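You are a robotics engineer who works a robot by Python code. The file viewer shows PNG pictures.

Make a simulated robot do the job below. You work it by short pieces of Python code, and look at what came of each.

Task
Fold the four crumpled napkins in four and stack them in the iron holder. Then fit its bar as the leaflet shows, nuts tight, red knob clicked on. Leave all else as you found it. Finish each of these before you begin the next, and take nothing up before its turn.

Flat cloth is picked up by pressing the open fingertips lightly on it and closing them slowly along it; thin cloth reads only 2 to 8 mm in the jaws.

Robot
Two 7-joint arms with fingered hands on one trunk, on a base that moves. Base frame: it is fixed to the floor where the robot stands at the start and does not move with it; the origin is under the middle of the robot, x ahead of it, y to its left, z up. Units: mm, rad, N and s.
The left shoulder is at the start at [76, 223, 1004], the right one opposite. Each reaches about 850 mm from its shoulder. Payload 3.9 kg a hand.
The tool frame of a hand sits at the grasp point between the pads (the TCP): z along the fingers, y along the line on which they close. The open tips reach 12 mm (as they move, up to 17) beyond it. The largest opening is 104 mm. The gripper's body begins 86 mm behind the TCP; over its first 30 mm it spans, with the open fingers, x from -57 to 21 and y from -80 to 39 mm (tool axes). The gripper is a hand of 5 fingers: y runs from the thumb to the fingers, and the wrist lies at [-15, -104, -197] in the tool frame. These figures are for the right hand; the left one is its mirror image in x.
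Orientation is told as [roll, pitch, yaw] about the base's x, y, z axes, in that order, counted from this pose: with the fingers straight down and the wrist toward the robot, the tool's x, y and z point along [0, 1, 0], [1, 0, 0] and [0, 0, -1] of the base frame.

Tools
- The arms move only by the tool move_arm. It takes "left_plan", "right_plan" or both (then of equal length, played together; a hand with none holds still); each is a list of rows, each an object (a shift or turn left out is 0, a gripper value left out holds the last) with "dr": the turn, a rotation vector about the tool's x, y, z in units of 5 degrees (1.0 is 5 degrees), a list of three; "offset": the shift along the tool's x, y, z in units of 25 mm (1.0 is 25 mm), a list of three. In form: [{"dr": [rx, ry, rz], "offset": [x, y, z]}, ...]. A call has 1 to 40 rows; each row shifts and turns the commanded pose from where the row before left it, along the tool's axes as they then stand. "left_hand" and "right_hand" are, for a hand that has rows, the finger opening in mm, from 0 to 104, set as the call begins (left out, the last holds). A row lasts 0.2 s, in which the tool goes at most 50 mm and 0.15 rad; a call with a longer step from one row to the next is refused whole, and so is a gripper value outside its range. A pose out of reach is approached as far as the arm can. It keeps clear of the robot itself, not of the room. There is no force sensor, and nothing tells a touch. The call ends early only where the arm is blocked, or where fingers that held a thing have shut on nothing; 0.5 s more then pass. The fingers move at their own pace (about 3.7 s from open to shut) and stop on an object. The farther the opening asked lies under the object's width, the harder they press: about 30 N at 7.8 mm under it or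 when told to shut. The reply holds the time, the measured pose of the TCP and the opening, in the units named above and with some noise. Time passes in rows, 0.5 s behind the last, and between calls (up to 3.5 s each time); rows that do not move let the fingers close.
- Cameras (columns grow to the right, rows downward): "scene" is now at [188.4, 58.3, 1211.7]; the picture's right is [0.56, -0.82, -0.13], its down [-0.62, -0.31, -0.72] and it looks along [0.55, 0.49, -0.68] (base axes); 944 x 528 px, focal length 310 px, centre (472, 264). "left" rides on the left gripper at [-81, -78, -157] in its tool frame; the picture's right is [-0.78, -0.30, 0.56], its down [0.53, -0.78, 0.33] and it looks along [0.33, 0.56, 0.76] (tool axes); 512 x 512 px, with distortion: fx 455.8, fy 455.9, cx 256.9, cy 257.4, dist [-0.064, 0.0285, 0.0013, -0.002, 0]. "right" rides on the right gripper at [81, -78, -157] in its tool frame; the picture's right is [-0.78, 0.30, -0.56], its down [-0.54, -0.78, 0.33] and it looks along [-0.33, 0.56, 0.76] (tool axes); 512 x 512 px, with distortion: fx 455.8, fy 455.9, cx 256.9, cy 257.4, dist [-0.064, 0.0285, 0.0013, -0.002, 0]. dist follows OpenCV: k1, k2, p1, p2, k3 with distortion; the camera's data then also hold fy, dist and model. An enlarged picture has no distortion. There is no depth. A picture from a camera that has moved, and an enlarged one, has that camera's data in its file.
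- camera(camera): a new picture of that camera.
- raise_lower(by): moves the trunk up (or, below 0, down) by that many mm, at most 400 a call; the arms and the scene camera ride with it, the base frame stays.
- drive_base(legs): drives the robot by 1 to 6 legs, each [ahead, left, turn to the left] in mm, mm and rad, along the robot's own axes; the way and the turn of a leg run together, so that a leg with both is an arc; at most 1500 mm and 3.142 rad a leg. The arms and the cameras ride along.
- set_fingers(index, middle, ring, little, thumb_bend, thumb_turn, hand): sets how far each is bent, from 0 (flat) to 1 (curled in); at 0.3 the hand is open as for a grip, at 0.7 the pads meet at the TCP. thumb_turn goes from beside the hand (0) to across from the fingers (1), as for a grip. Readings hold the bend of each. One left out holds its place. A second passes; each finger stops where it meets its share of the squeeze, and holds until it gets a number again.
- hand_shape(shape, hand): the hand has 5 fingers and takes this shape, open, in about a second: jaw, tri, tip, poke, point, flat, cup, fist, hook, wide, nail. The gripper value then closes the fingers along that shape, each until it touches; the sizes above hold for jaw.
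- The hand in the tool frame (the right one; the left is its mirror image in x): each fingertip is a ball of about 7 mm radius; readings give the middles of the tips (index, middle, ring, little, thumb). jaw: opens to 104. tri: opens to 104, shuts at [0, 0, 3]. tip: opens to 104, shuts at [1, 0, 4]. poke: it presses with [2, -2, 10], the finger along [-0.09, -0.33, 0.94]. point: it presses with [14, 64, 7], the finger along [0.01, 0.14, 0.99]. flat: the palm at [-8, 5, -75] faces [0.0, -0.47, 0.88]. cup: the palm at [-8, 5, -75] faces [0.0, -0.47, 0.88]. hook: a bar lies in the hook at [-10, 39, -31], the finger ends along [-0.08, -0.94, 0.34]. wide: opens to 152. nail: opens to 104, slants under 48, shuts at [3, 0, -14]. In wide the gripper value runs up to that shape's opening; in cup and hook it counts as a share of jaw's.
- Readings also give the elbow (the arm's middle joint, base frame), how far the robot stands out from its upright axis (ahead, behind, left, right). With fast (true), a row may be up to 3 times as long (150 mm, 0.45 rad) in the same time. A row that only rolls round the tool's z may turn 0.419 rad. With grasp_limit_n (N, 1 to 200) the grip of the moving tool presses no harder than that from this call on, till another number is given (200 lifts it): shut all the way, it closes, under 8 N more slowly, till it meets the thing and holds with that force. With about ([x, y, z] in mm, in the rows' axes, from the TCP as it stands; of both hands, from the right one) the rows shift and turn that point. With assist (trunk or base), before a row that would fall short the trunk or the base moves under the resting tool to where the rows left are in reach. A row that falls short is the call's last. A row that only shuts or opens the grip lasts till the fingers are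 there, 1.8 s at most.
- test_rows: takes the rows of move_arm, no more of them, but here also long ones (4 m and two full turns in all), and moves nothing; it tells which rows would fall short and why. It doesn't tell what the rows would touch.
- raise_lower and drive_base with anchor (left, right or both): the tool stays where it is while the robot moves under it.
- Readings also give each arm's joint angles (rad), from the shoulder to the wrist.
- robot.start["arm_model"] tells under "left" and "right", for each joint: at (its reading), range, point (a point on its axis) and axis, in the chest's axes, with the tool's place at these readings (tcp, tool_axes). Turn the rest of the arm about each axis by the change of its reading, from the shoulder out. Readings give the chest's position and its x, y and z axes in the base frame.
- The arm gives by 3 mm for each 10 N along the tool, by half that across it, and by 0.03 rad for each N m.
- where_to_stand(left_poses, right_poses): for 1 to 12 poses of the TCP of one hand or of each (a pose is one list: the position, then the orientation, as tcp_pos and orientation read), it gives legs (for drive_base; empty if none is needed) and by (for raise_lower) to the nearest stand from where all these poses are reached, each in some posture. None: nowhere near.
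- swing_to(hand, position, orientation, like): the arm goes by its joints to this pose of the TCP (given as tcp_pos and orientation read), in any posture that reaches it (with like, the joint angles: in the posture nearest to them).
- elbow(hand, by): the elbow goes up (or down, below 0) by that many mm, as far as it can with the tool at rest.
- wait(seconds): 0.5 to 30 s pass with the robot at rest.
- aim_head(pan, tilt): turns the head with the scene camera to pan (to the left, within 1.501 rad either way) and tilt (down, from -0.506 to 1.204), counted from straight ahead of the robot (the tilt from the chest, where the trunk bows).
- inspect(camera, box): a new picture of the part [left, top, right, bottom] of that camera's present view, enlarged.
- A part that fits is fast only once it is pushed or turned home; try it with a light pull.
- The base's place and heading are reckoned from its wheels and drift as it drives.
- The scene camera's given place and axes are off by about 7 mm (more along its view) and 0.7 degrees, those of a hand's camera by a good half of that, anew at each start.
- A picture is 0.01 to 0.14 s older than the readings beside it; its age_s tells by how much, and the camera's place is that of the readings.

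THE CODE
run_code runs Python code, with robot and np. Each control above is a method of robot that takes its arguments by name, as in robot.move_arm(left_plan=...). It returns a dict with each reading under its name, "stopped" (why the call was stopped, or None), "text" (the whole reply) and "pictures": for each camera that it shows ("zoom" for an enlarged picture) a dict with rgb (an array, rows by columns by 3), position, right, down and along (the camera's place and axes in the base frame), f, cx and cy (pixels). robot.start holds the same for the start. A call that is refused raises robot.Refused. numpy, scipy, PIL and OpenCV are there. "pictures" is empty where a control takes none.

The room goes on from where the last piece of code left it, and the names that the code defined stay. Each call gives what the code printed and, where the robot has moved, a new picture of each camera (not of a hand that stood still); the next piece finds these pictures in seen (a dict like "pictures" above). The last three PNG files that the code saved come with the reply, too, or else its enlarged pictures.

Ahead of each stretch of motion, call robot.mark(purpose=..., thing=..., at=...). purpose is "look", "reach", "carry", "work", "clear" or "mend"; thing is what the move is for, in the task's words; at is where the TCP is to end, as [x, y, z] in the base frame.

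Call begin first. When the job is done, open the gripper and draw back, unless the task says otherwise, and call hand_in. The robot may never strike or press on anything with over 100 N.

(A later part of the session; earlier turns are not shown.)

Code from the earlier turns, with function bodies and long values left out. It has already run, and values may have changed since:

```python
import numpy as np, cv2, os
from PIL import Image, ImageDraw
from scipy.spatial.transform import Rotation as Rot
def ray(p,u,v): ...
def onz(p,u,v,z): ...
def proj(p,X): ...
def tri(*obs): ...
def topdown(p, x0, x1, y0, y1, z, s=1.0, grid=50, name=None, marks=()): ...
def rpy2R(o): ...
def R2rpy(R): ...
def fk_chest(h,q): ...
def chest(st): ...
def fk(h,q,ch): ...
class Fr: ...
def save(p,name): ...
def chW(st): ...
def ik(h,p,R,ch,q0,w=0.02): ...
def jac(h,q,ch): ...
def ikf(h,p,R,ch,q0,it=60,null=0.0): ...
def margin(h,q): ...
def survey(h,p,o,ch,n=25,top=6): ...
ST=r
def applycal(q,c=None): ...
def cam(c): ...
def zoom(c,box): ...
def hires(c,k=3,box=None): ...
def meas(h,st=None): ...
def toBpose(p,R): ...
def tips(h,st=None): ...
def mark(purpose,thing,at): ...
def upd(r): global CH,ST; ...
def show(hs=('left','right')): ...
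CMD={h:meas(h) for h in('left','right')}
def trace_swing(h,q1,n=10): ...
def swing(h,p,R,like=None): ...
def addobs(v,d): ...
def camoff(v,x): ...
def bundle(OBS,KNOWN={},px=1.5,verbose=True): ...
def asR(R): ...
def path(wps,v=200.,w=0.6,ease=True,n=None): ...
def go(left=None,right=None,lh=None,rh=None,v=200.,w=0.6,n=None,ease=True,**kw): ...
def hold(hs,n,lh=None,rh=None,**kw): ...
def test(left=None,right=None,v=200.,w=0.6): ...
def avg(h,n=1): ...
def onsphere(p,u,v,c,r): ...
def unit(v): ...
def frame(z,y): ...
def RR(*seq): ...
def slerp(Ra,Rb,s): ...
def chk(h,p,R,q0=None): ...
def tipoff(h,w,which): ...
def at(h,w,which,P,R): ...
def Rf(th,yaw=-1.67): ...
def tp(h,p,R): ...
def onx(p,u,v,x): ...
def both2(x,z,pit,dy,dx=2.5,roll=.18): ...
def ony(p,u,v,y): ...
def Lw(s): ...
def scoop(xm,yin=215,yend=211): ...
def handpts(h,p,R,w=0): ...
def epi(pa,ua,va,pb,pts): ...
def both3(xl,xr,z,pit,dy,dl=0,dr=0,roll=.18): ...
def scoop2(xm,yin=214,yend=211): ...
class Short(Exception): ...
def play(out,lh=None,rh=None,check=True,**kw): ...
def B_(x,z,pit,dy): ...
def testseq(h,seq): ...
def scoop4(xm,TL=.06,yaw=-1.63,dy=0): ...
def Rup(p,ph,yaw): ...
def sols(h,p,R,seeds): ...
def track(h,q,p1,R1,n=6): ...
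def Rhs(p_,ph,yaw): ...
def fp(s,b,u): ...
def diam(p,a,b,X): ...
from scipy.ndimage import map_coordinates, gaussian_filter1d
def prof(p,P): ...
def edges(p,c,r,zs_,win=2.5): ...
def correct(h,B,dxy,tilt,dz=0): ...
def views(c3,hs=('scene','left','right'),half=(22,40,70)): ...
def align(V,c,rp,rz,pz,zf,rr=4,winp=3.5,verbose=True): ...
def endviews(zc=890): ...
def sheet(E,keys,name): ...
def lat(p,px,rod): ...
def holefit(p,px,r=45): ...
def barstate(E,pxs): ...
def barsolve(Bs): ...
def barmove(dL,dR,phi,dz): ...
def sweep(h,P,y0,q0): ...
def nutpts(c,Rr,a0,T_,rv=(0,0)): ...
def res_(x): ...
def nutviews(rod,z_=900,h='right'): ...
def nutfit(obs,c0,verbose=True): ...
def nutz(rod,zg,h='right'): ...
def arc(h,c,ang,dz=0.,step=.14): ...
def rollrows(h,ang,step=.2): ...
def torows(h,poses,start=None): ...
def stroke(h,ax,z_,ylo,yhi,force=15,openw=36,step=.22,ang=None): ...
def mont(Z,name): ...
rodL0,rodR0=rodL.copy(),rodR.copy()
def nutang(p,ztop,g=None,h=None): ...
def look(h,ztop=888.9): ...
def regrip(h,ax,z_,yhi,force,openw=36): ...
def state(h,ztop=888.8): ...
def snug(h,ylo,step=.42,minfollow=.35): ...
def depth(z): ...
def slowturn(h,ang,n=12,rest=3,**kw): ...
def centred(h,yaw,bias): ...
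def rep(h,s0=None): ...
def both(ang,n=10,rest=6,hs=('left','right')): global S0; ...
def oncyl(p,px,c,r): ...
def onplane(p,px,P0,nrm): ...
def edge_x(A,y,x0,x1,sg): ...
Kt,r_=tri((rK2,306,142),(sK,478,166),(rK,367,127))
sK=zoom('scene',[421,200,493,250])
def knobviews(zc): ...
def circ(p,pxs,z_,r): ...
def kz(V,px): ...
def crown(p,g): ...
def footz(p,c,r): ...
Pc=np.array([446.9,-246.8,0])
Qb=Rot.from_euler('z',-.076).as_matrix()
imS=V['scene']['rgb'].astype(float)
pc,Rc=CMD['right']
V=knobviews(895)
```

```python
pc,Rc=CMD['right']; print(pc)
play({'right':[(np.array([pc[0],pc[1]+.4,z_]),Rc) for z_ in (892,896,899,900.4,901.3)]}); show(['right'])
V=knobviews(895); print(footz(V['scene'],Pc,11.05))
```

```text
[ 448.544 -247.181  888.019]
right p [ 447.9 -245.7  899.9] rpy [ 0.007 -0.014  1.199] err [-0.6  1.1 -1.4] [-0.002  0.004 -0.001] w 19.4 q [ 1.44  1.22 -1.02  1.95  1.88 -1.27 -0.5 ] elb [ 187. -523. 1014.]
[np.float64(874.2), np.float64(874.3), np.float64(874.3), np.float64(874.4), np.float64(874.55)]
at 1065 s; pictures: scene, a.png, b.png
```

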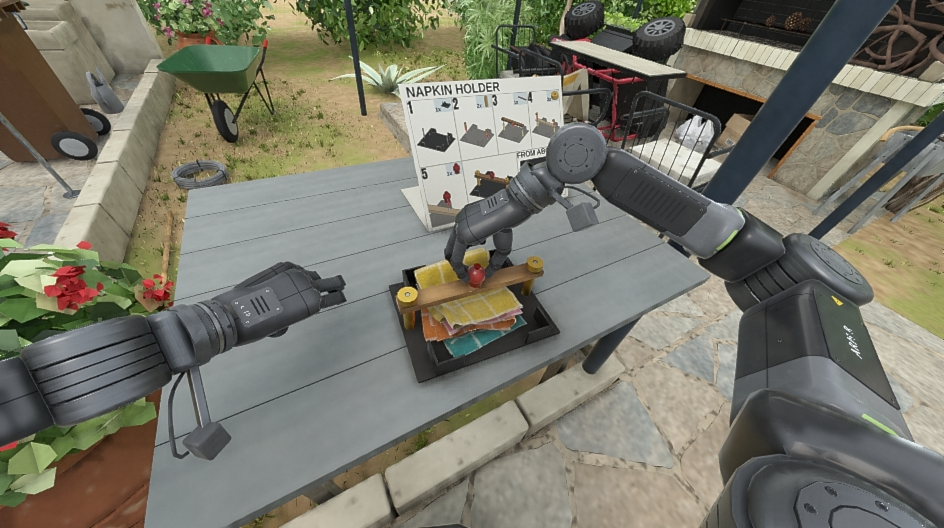

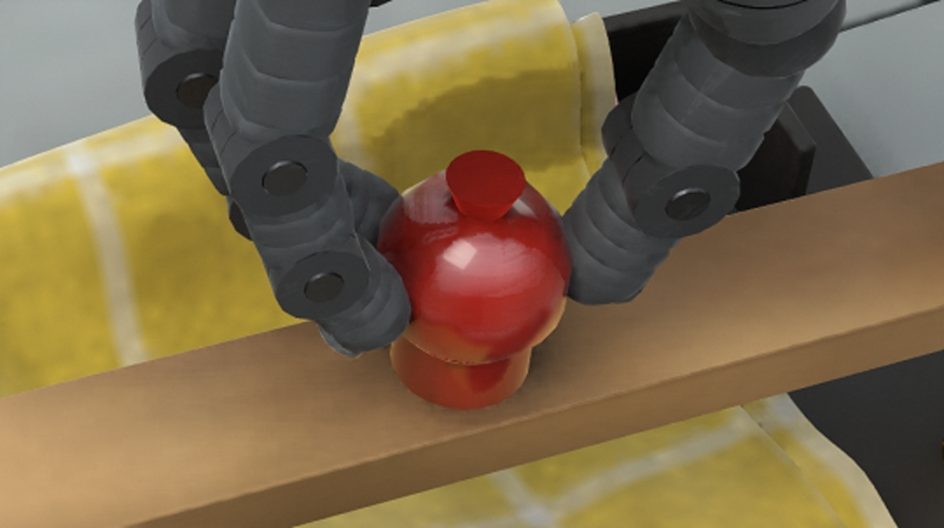

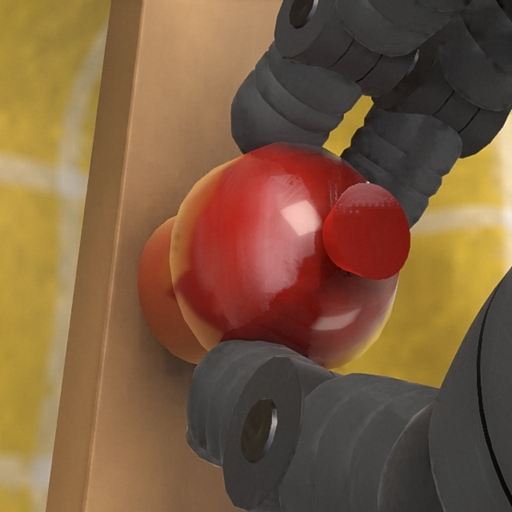

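```python
pc,Rc=CMD['right']
play({'right':[(pc+[0,0,1.0],Rc)]}); show(['right'])
V=knobviews(895); print(footz(V['scene'],Pc,11.05))
```

```text
right p [ 448.1 -246.   900.2] rpy [ 0.007 -0.014  1.199] err [-0.5  0.8 -2.1] [-0.002  0.004 -0.001] w 19.4 q [ 1.44  1.22 -1.02  1.95  1.88 -1.27 -0.5 ] elb [ 187. -523. 1015.]
[np.float64(873.9), np.float64(874.15), np.float64(874.2), np.float64(878.4), np.float64(874.7)]
at 1066 s; pictures: scene, a.png, b.png
```

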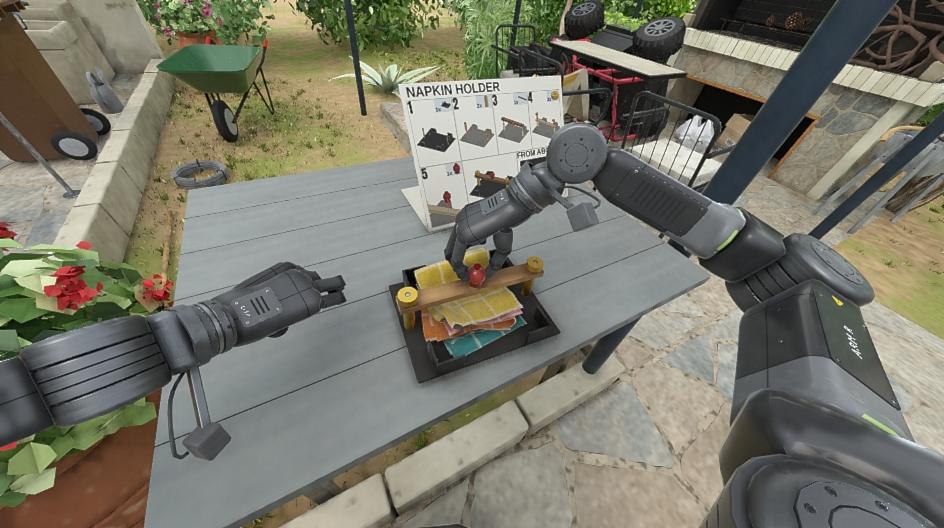

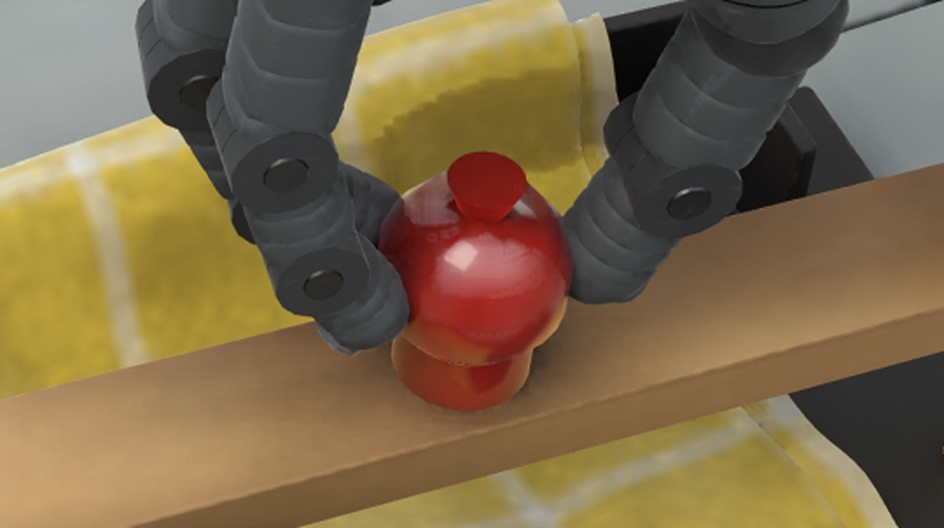

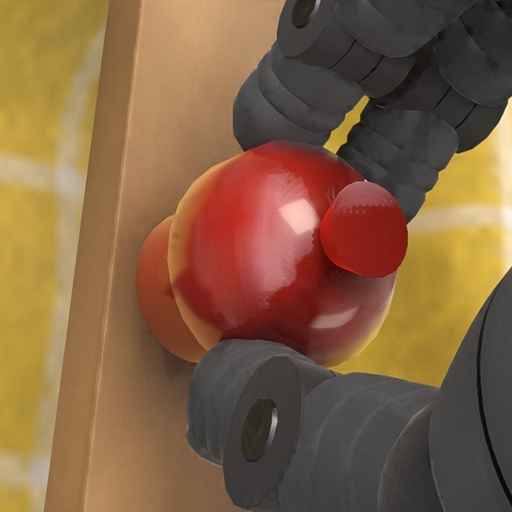

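```python
pc,Rc=CMD['right']; pl_,Rl_=CMD['left']
mark('clear','red knob',[410,-440,1000])
hold(['right'],1,rh=46)
go(right=[(pc+[0,0,42],Rc),((410,-440,1000),RR('z',.8))],left=[(pl_+[-5,8,18],Rl_),((450,70,970),Rl_)],lh=46,v=[110,200]); show()
a=zoom('scene',[375,235,575,390]); save(a,'a.png')
save(cam('right'),'b.png')
```

```text
left p [450.6  70.7 969.7] rpy [ 0.623 -0.368 -1.573] err [ 0.6  0.7 -0.3] [ 0.002 -0.003 -0.012] w 45.7 q [ 2.32  1.05 -2.05  2.32  1.31 -0.27 -0.11] elb [ 215.  500. 1133.]
right p [ 408.6 -439.2  999.4] rpy [-0.    -0.002  0.799] err [-1.4  0.8 -0.6] [ 0.001 -0.001 -0.001] w 45.7 q [ 1.53  1.56 -0.85  1.72  2.01 -1.52 -0.54] elb [  79. -550. 1053.]
at 1070 s; pictures: scene, right, left, a.png, b.png
```

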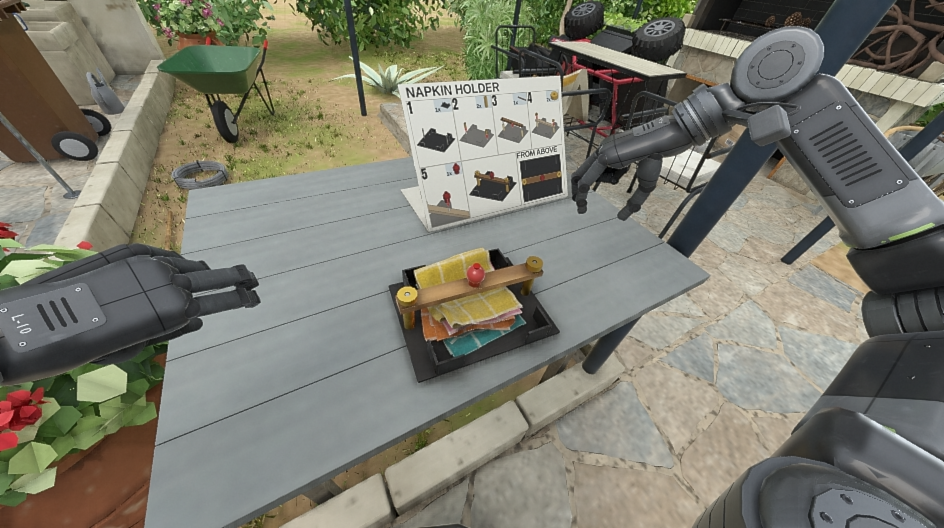

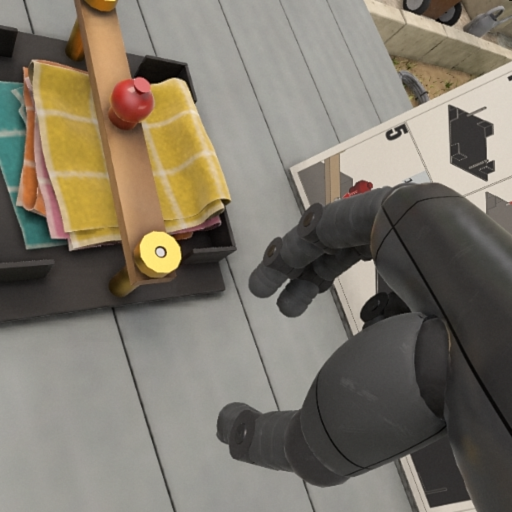

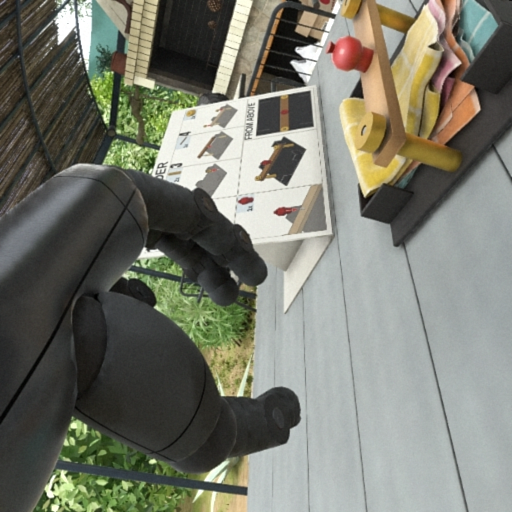

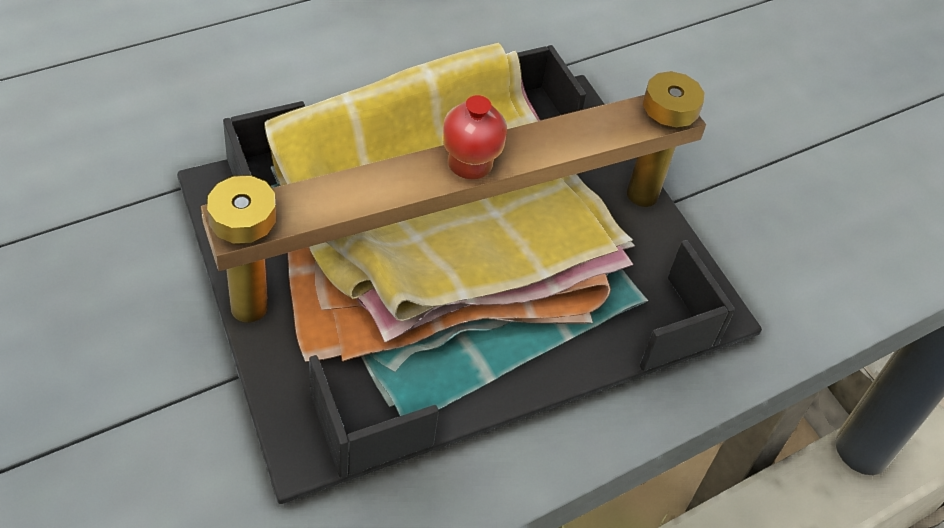

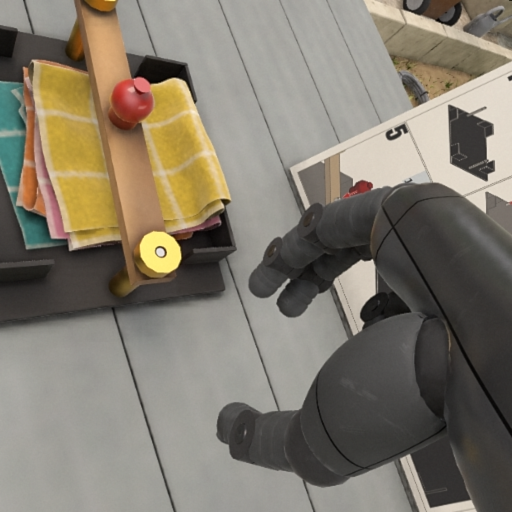

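```python
Zs=[zoom('left',[320,22,390,92]),zoom('left',[345,100,415,170]),zoom('left',[325,0,375,50])]
Image.fromarray(np.hstack([np.rot90(z['rgb'],-1) for z in Zs])).save('a.png')
rL=onz(a,241.5,202,888.4); rR=onz(a,675.5,92,888.1); print(rL,rR,(rL+rR)/2-(rodL0+rodR0)/2,np.degrees(np.arctan2(rR[0]-rL[0],rL[1]-rR[1])),'knob top',lat(a,(478,104),Pc)[1:3])
```

```text
[ 456.005 -134.39   888.4  ] [ 436.936 -360.144  888.1  ] [ -3.23  -24.917   0.   ] -4.828171884618281 knob top (np.float64(0.5236887011710579), np.float64(914.2289120536308))
at 1070 s; pictures: a.png
```

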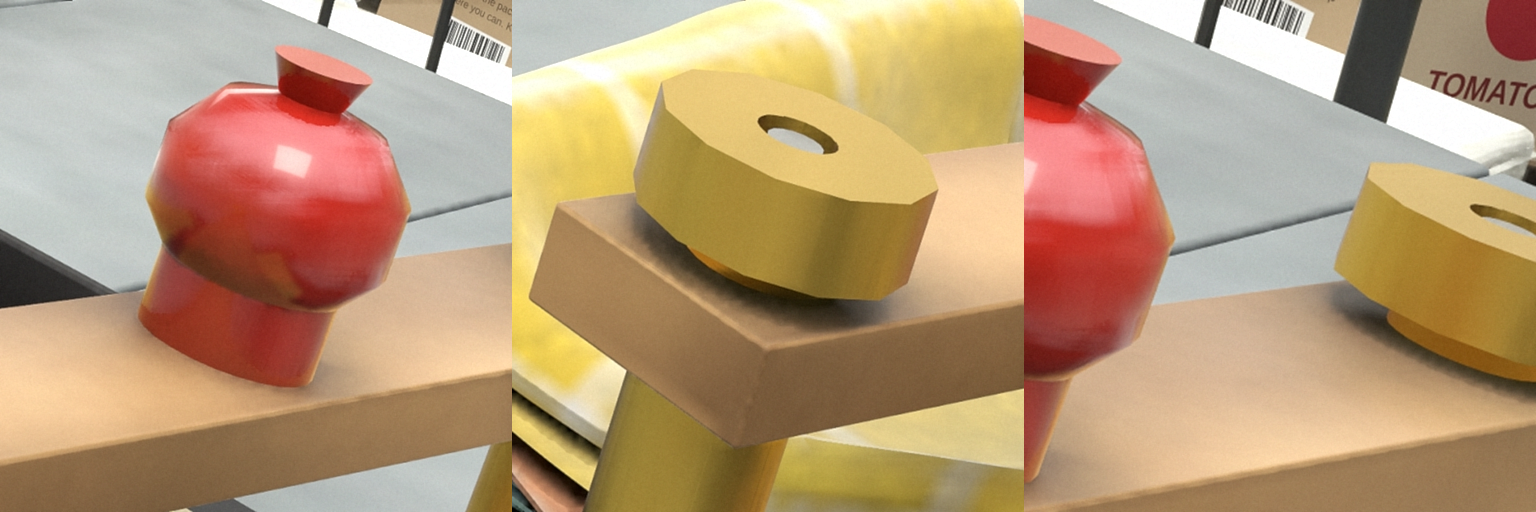

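Request:
hand_in()

```text
Handed in.
```

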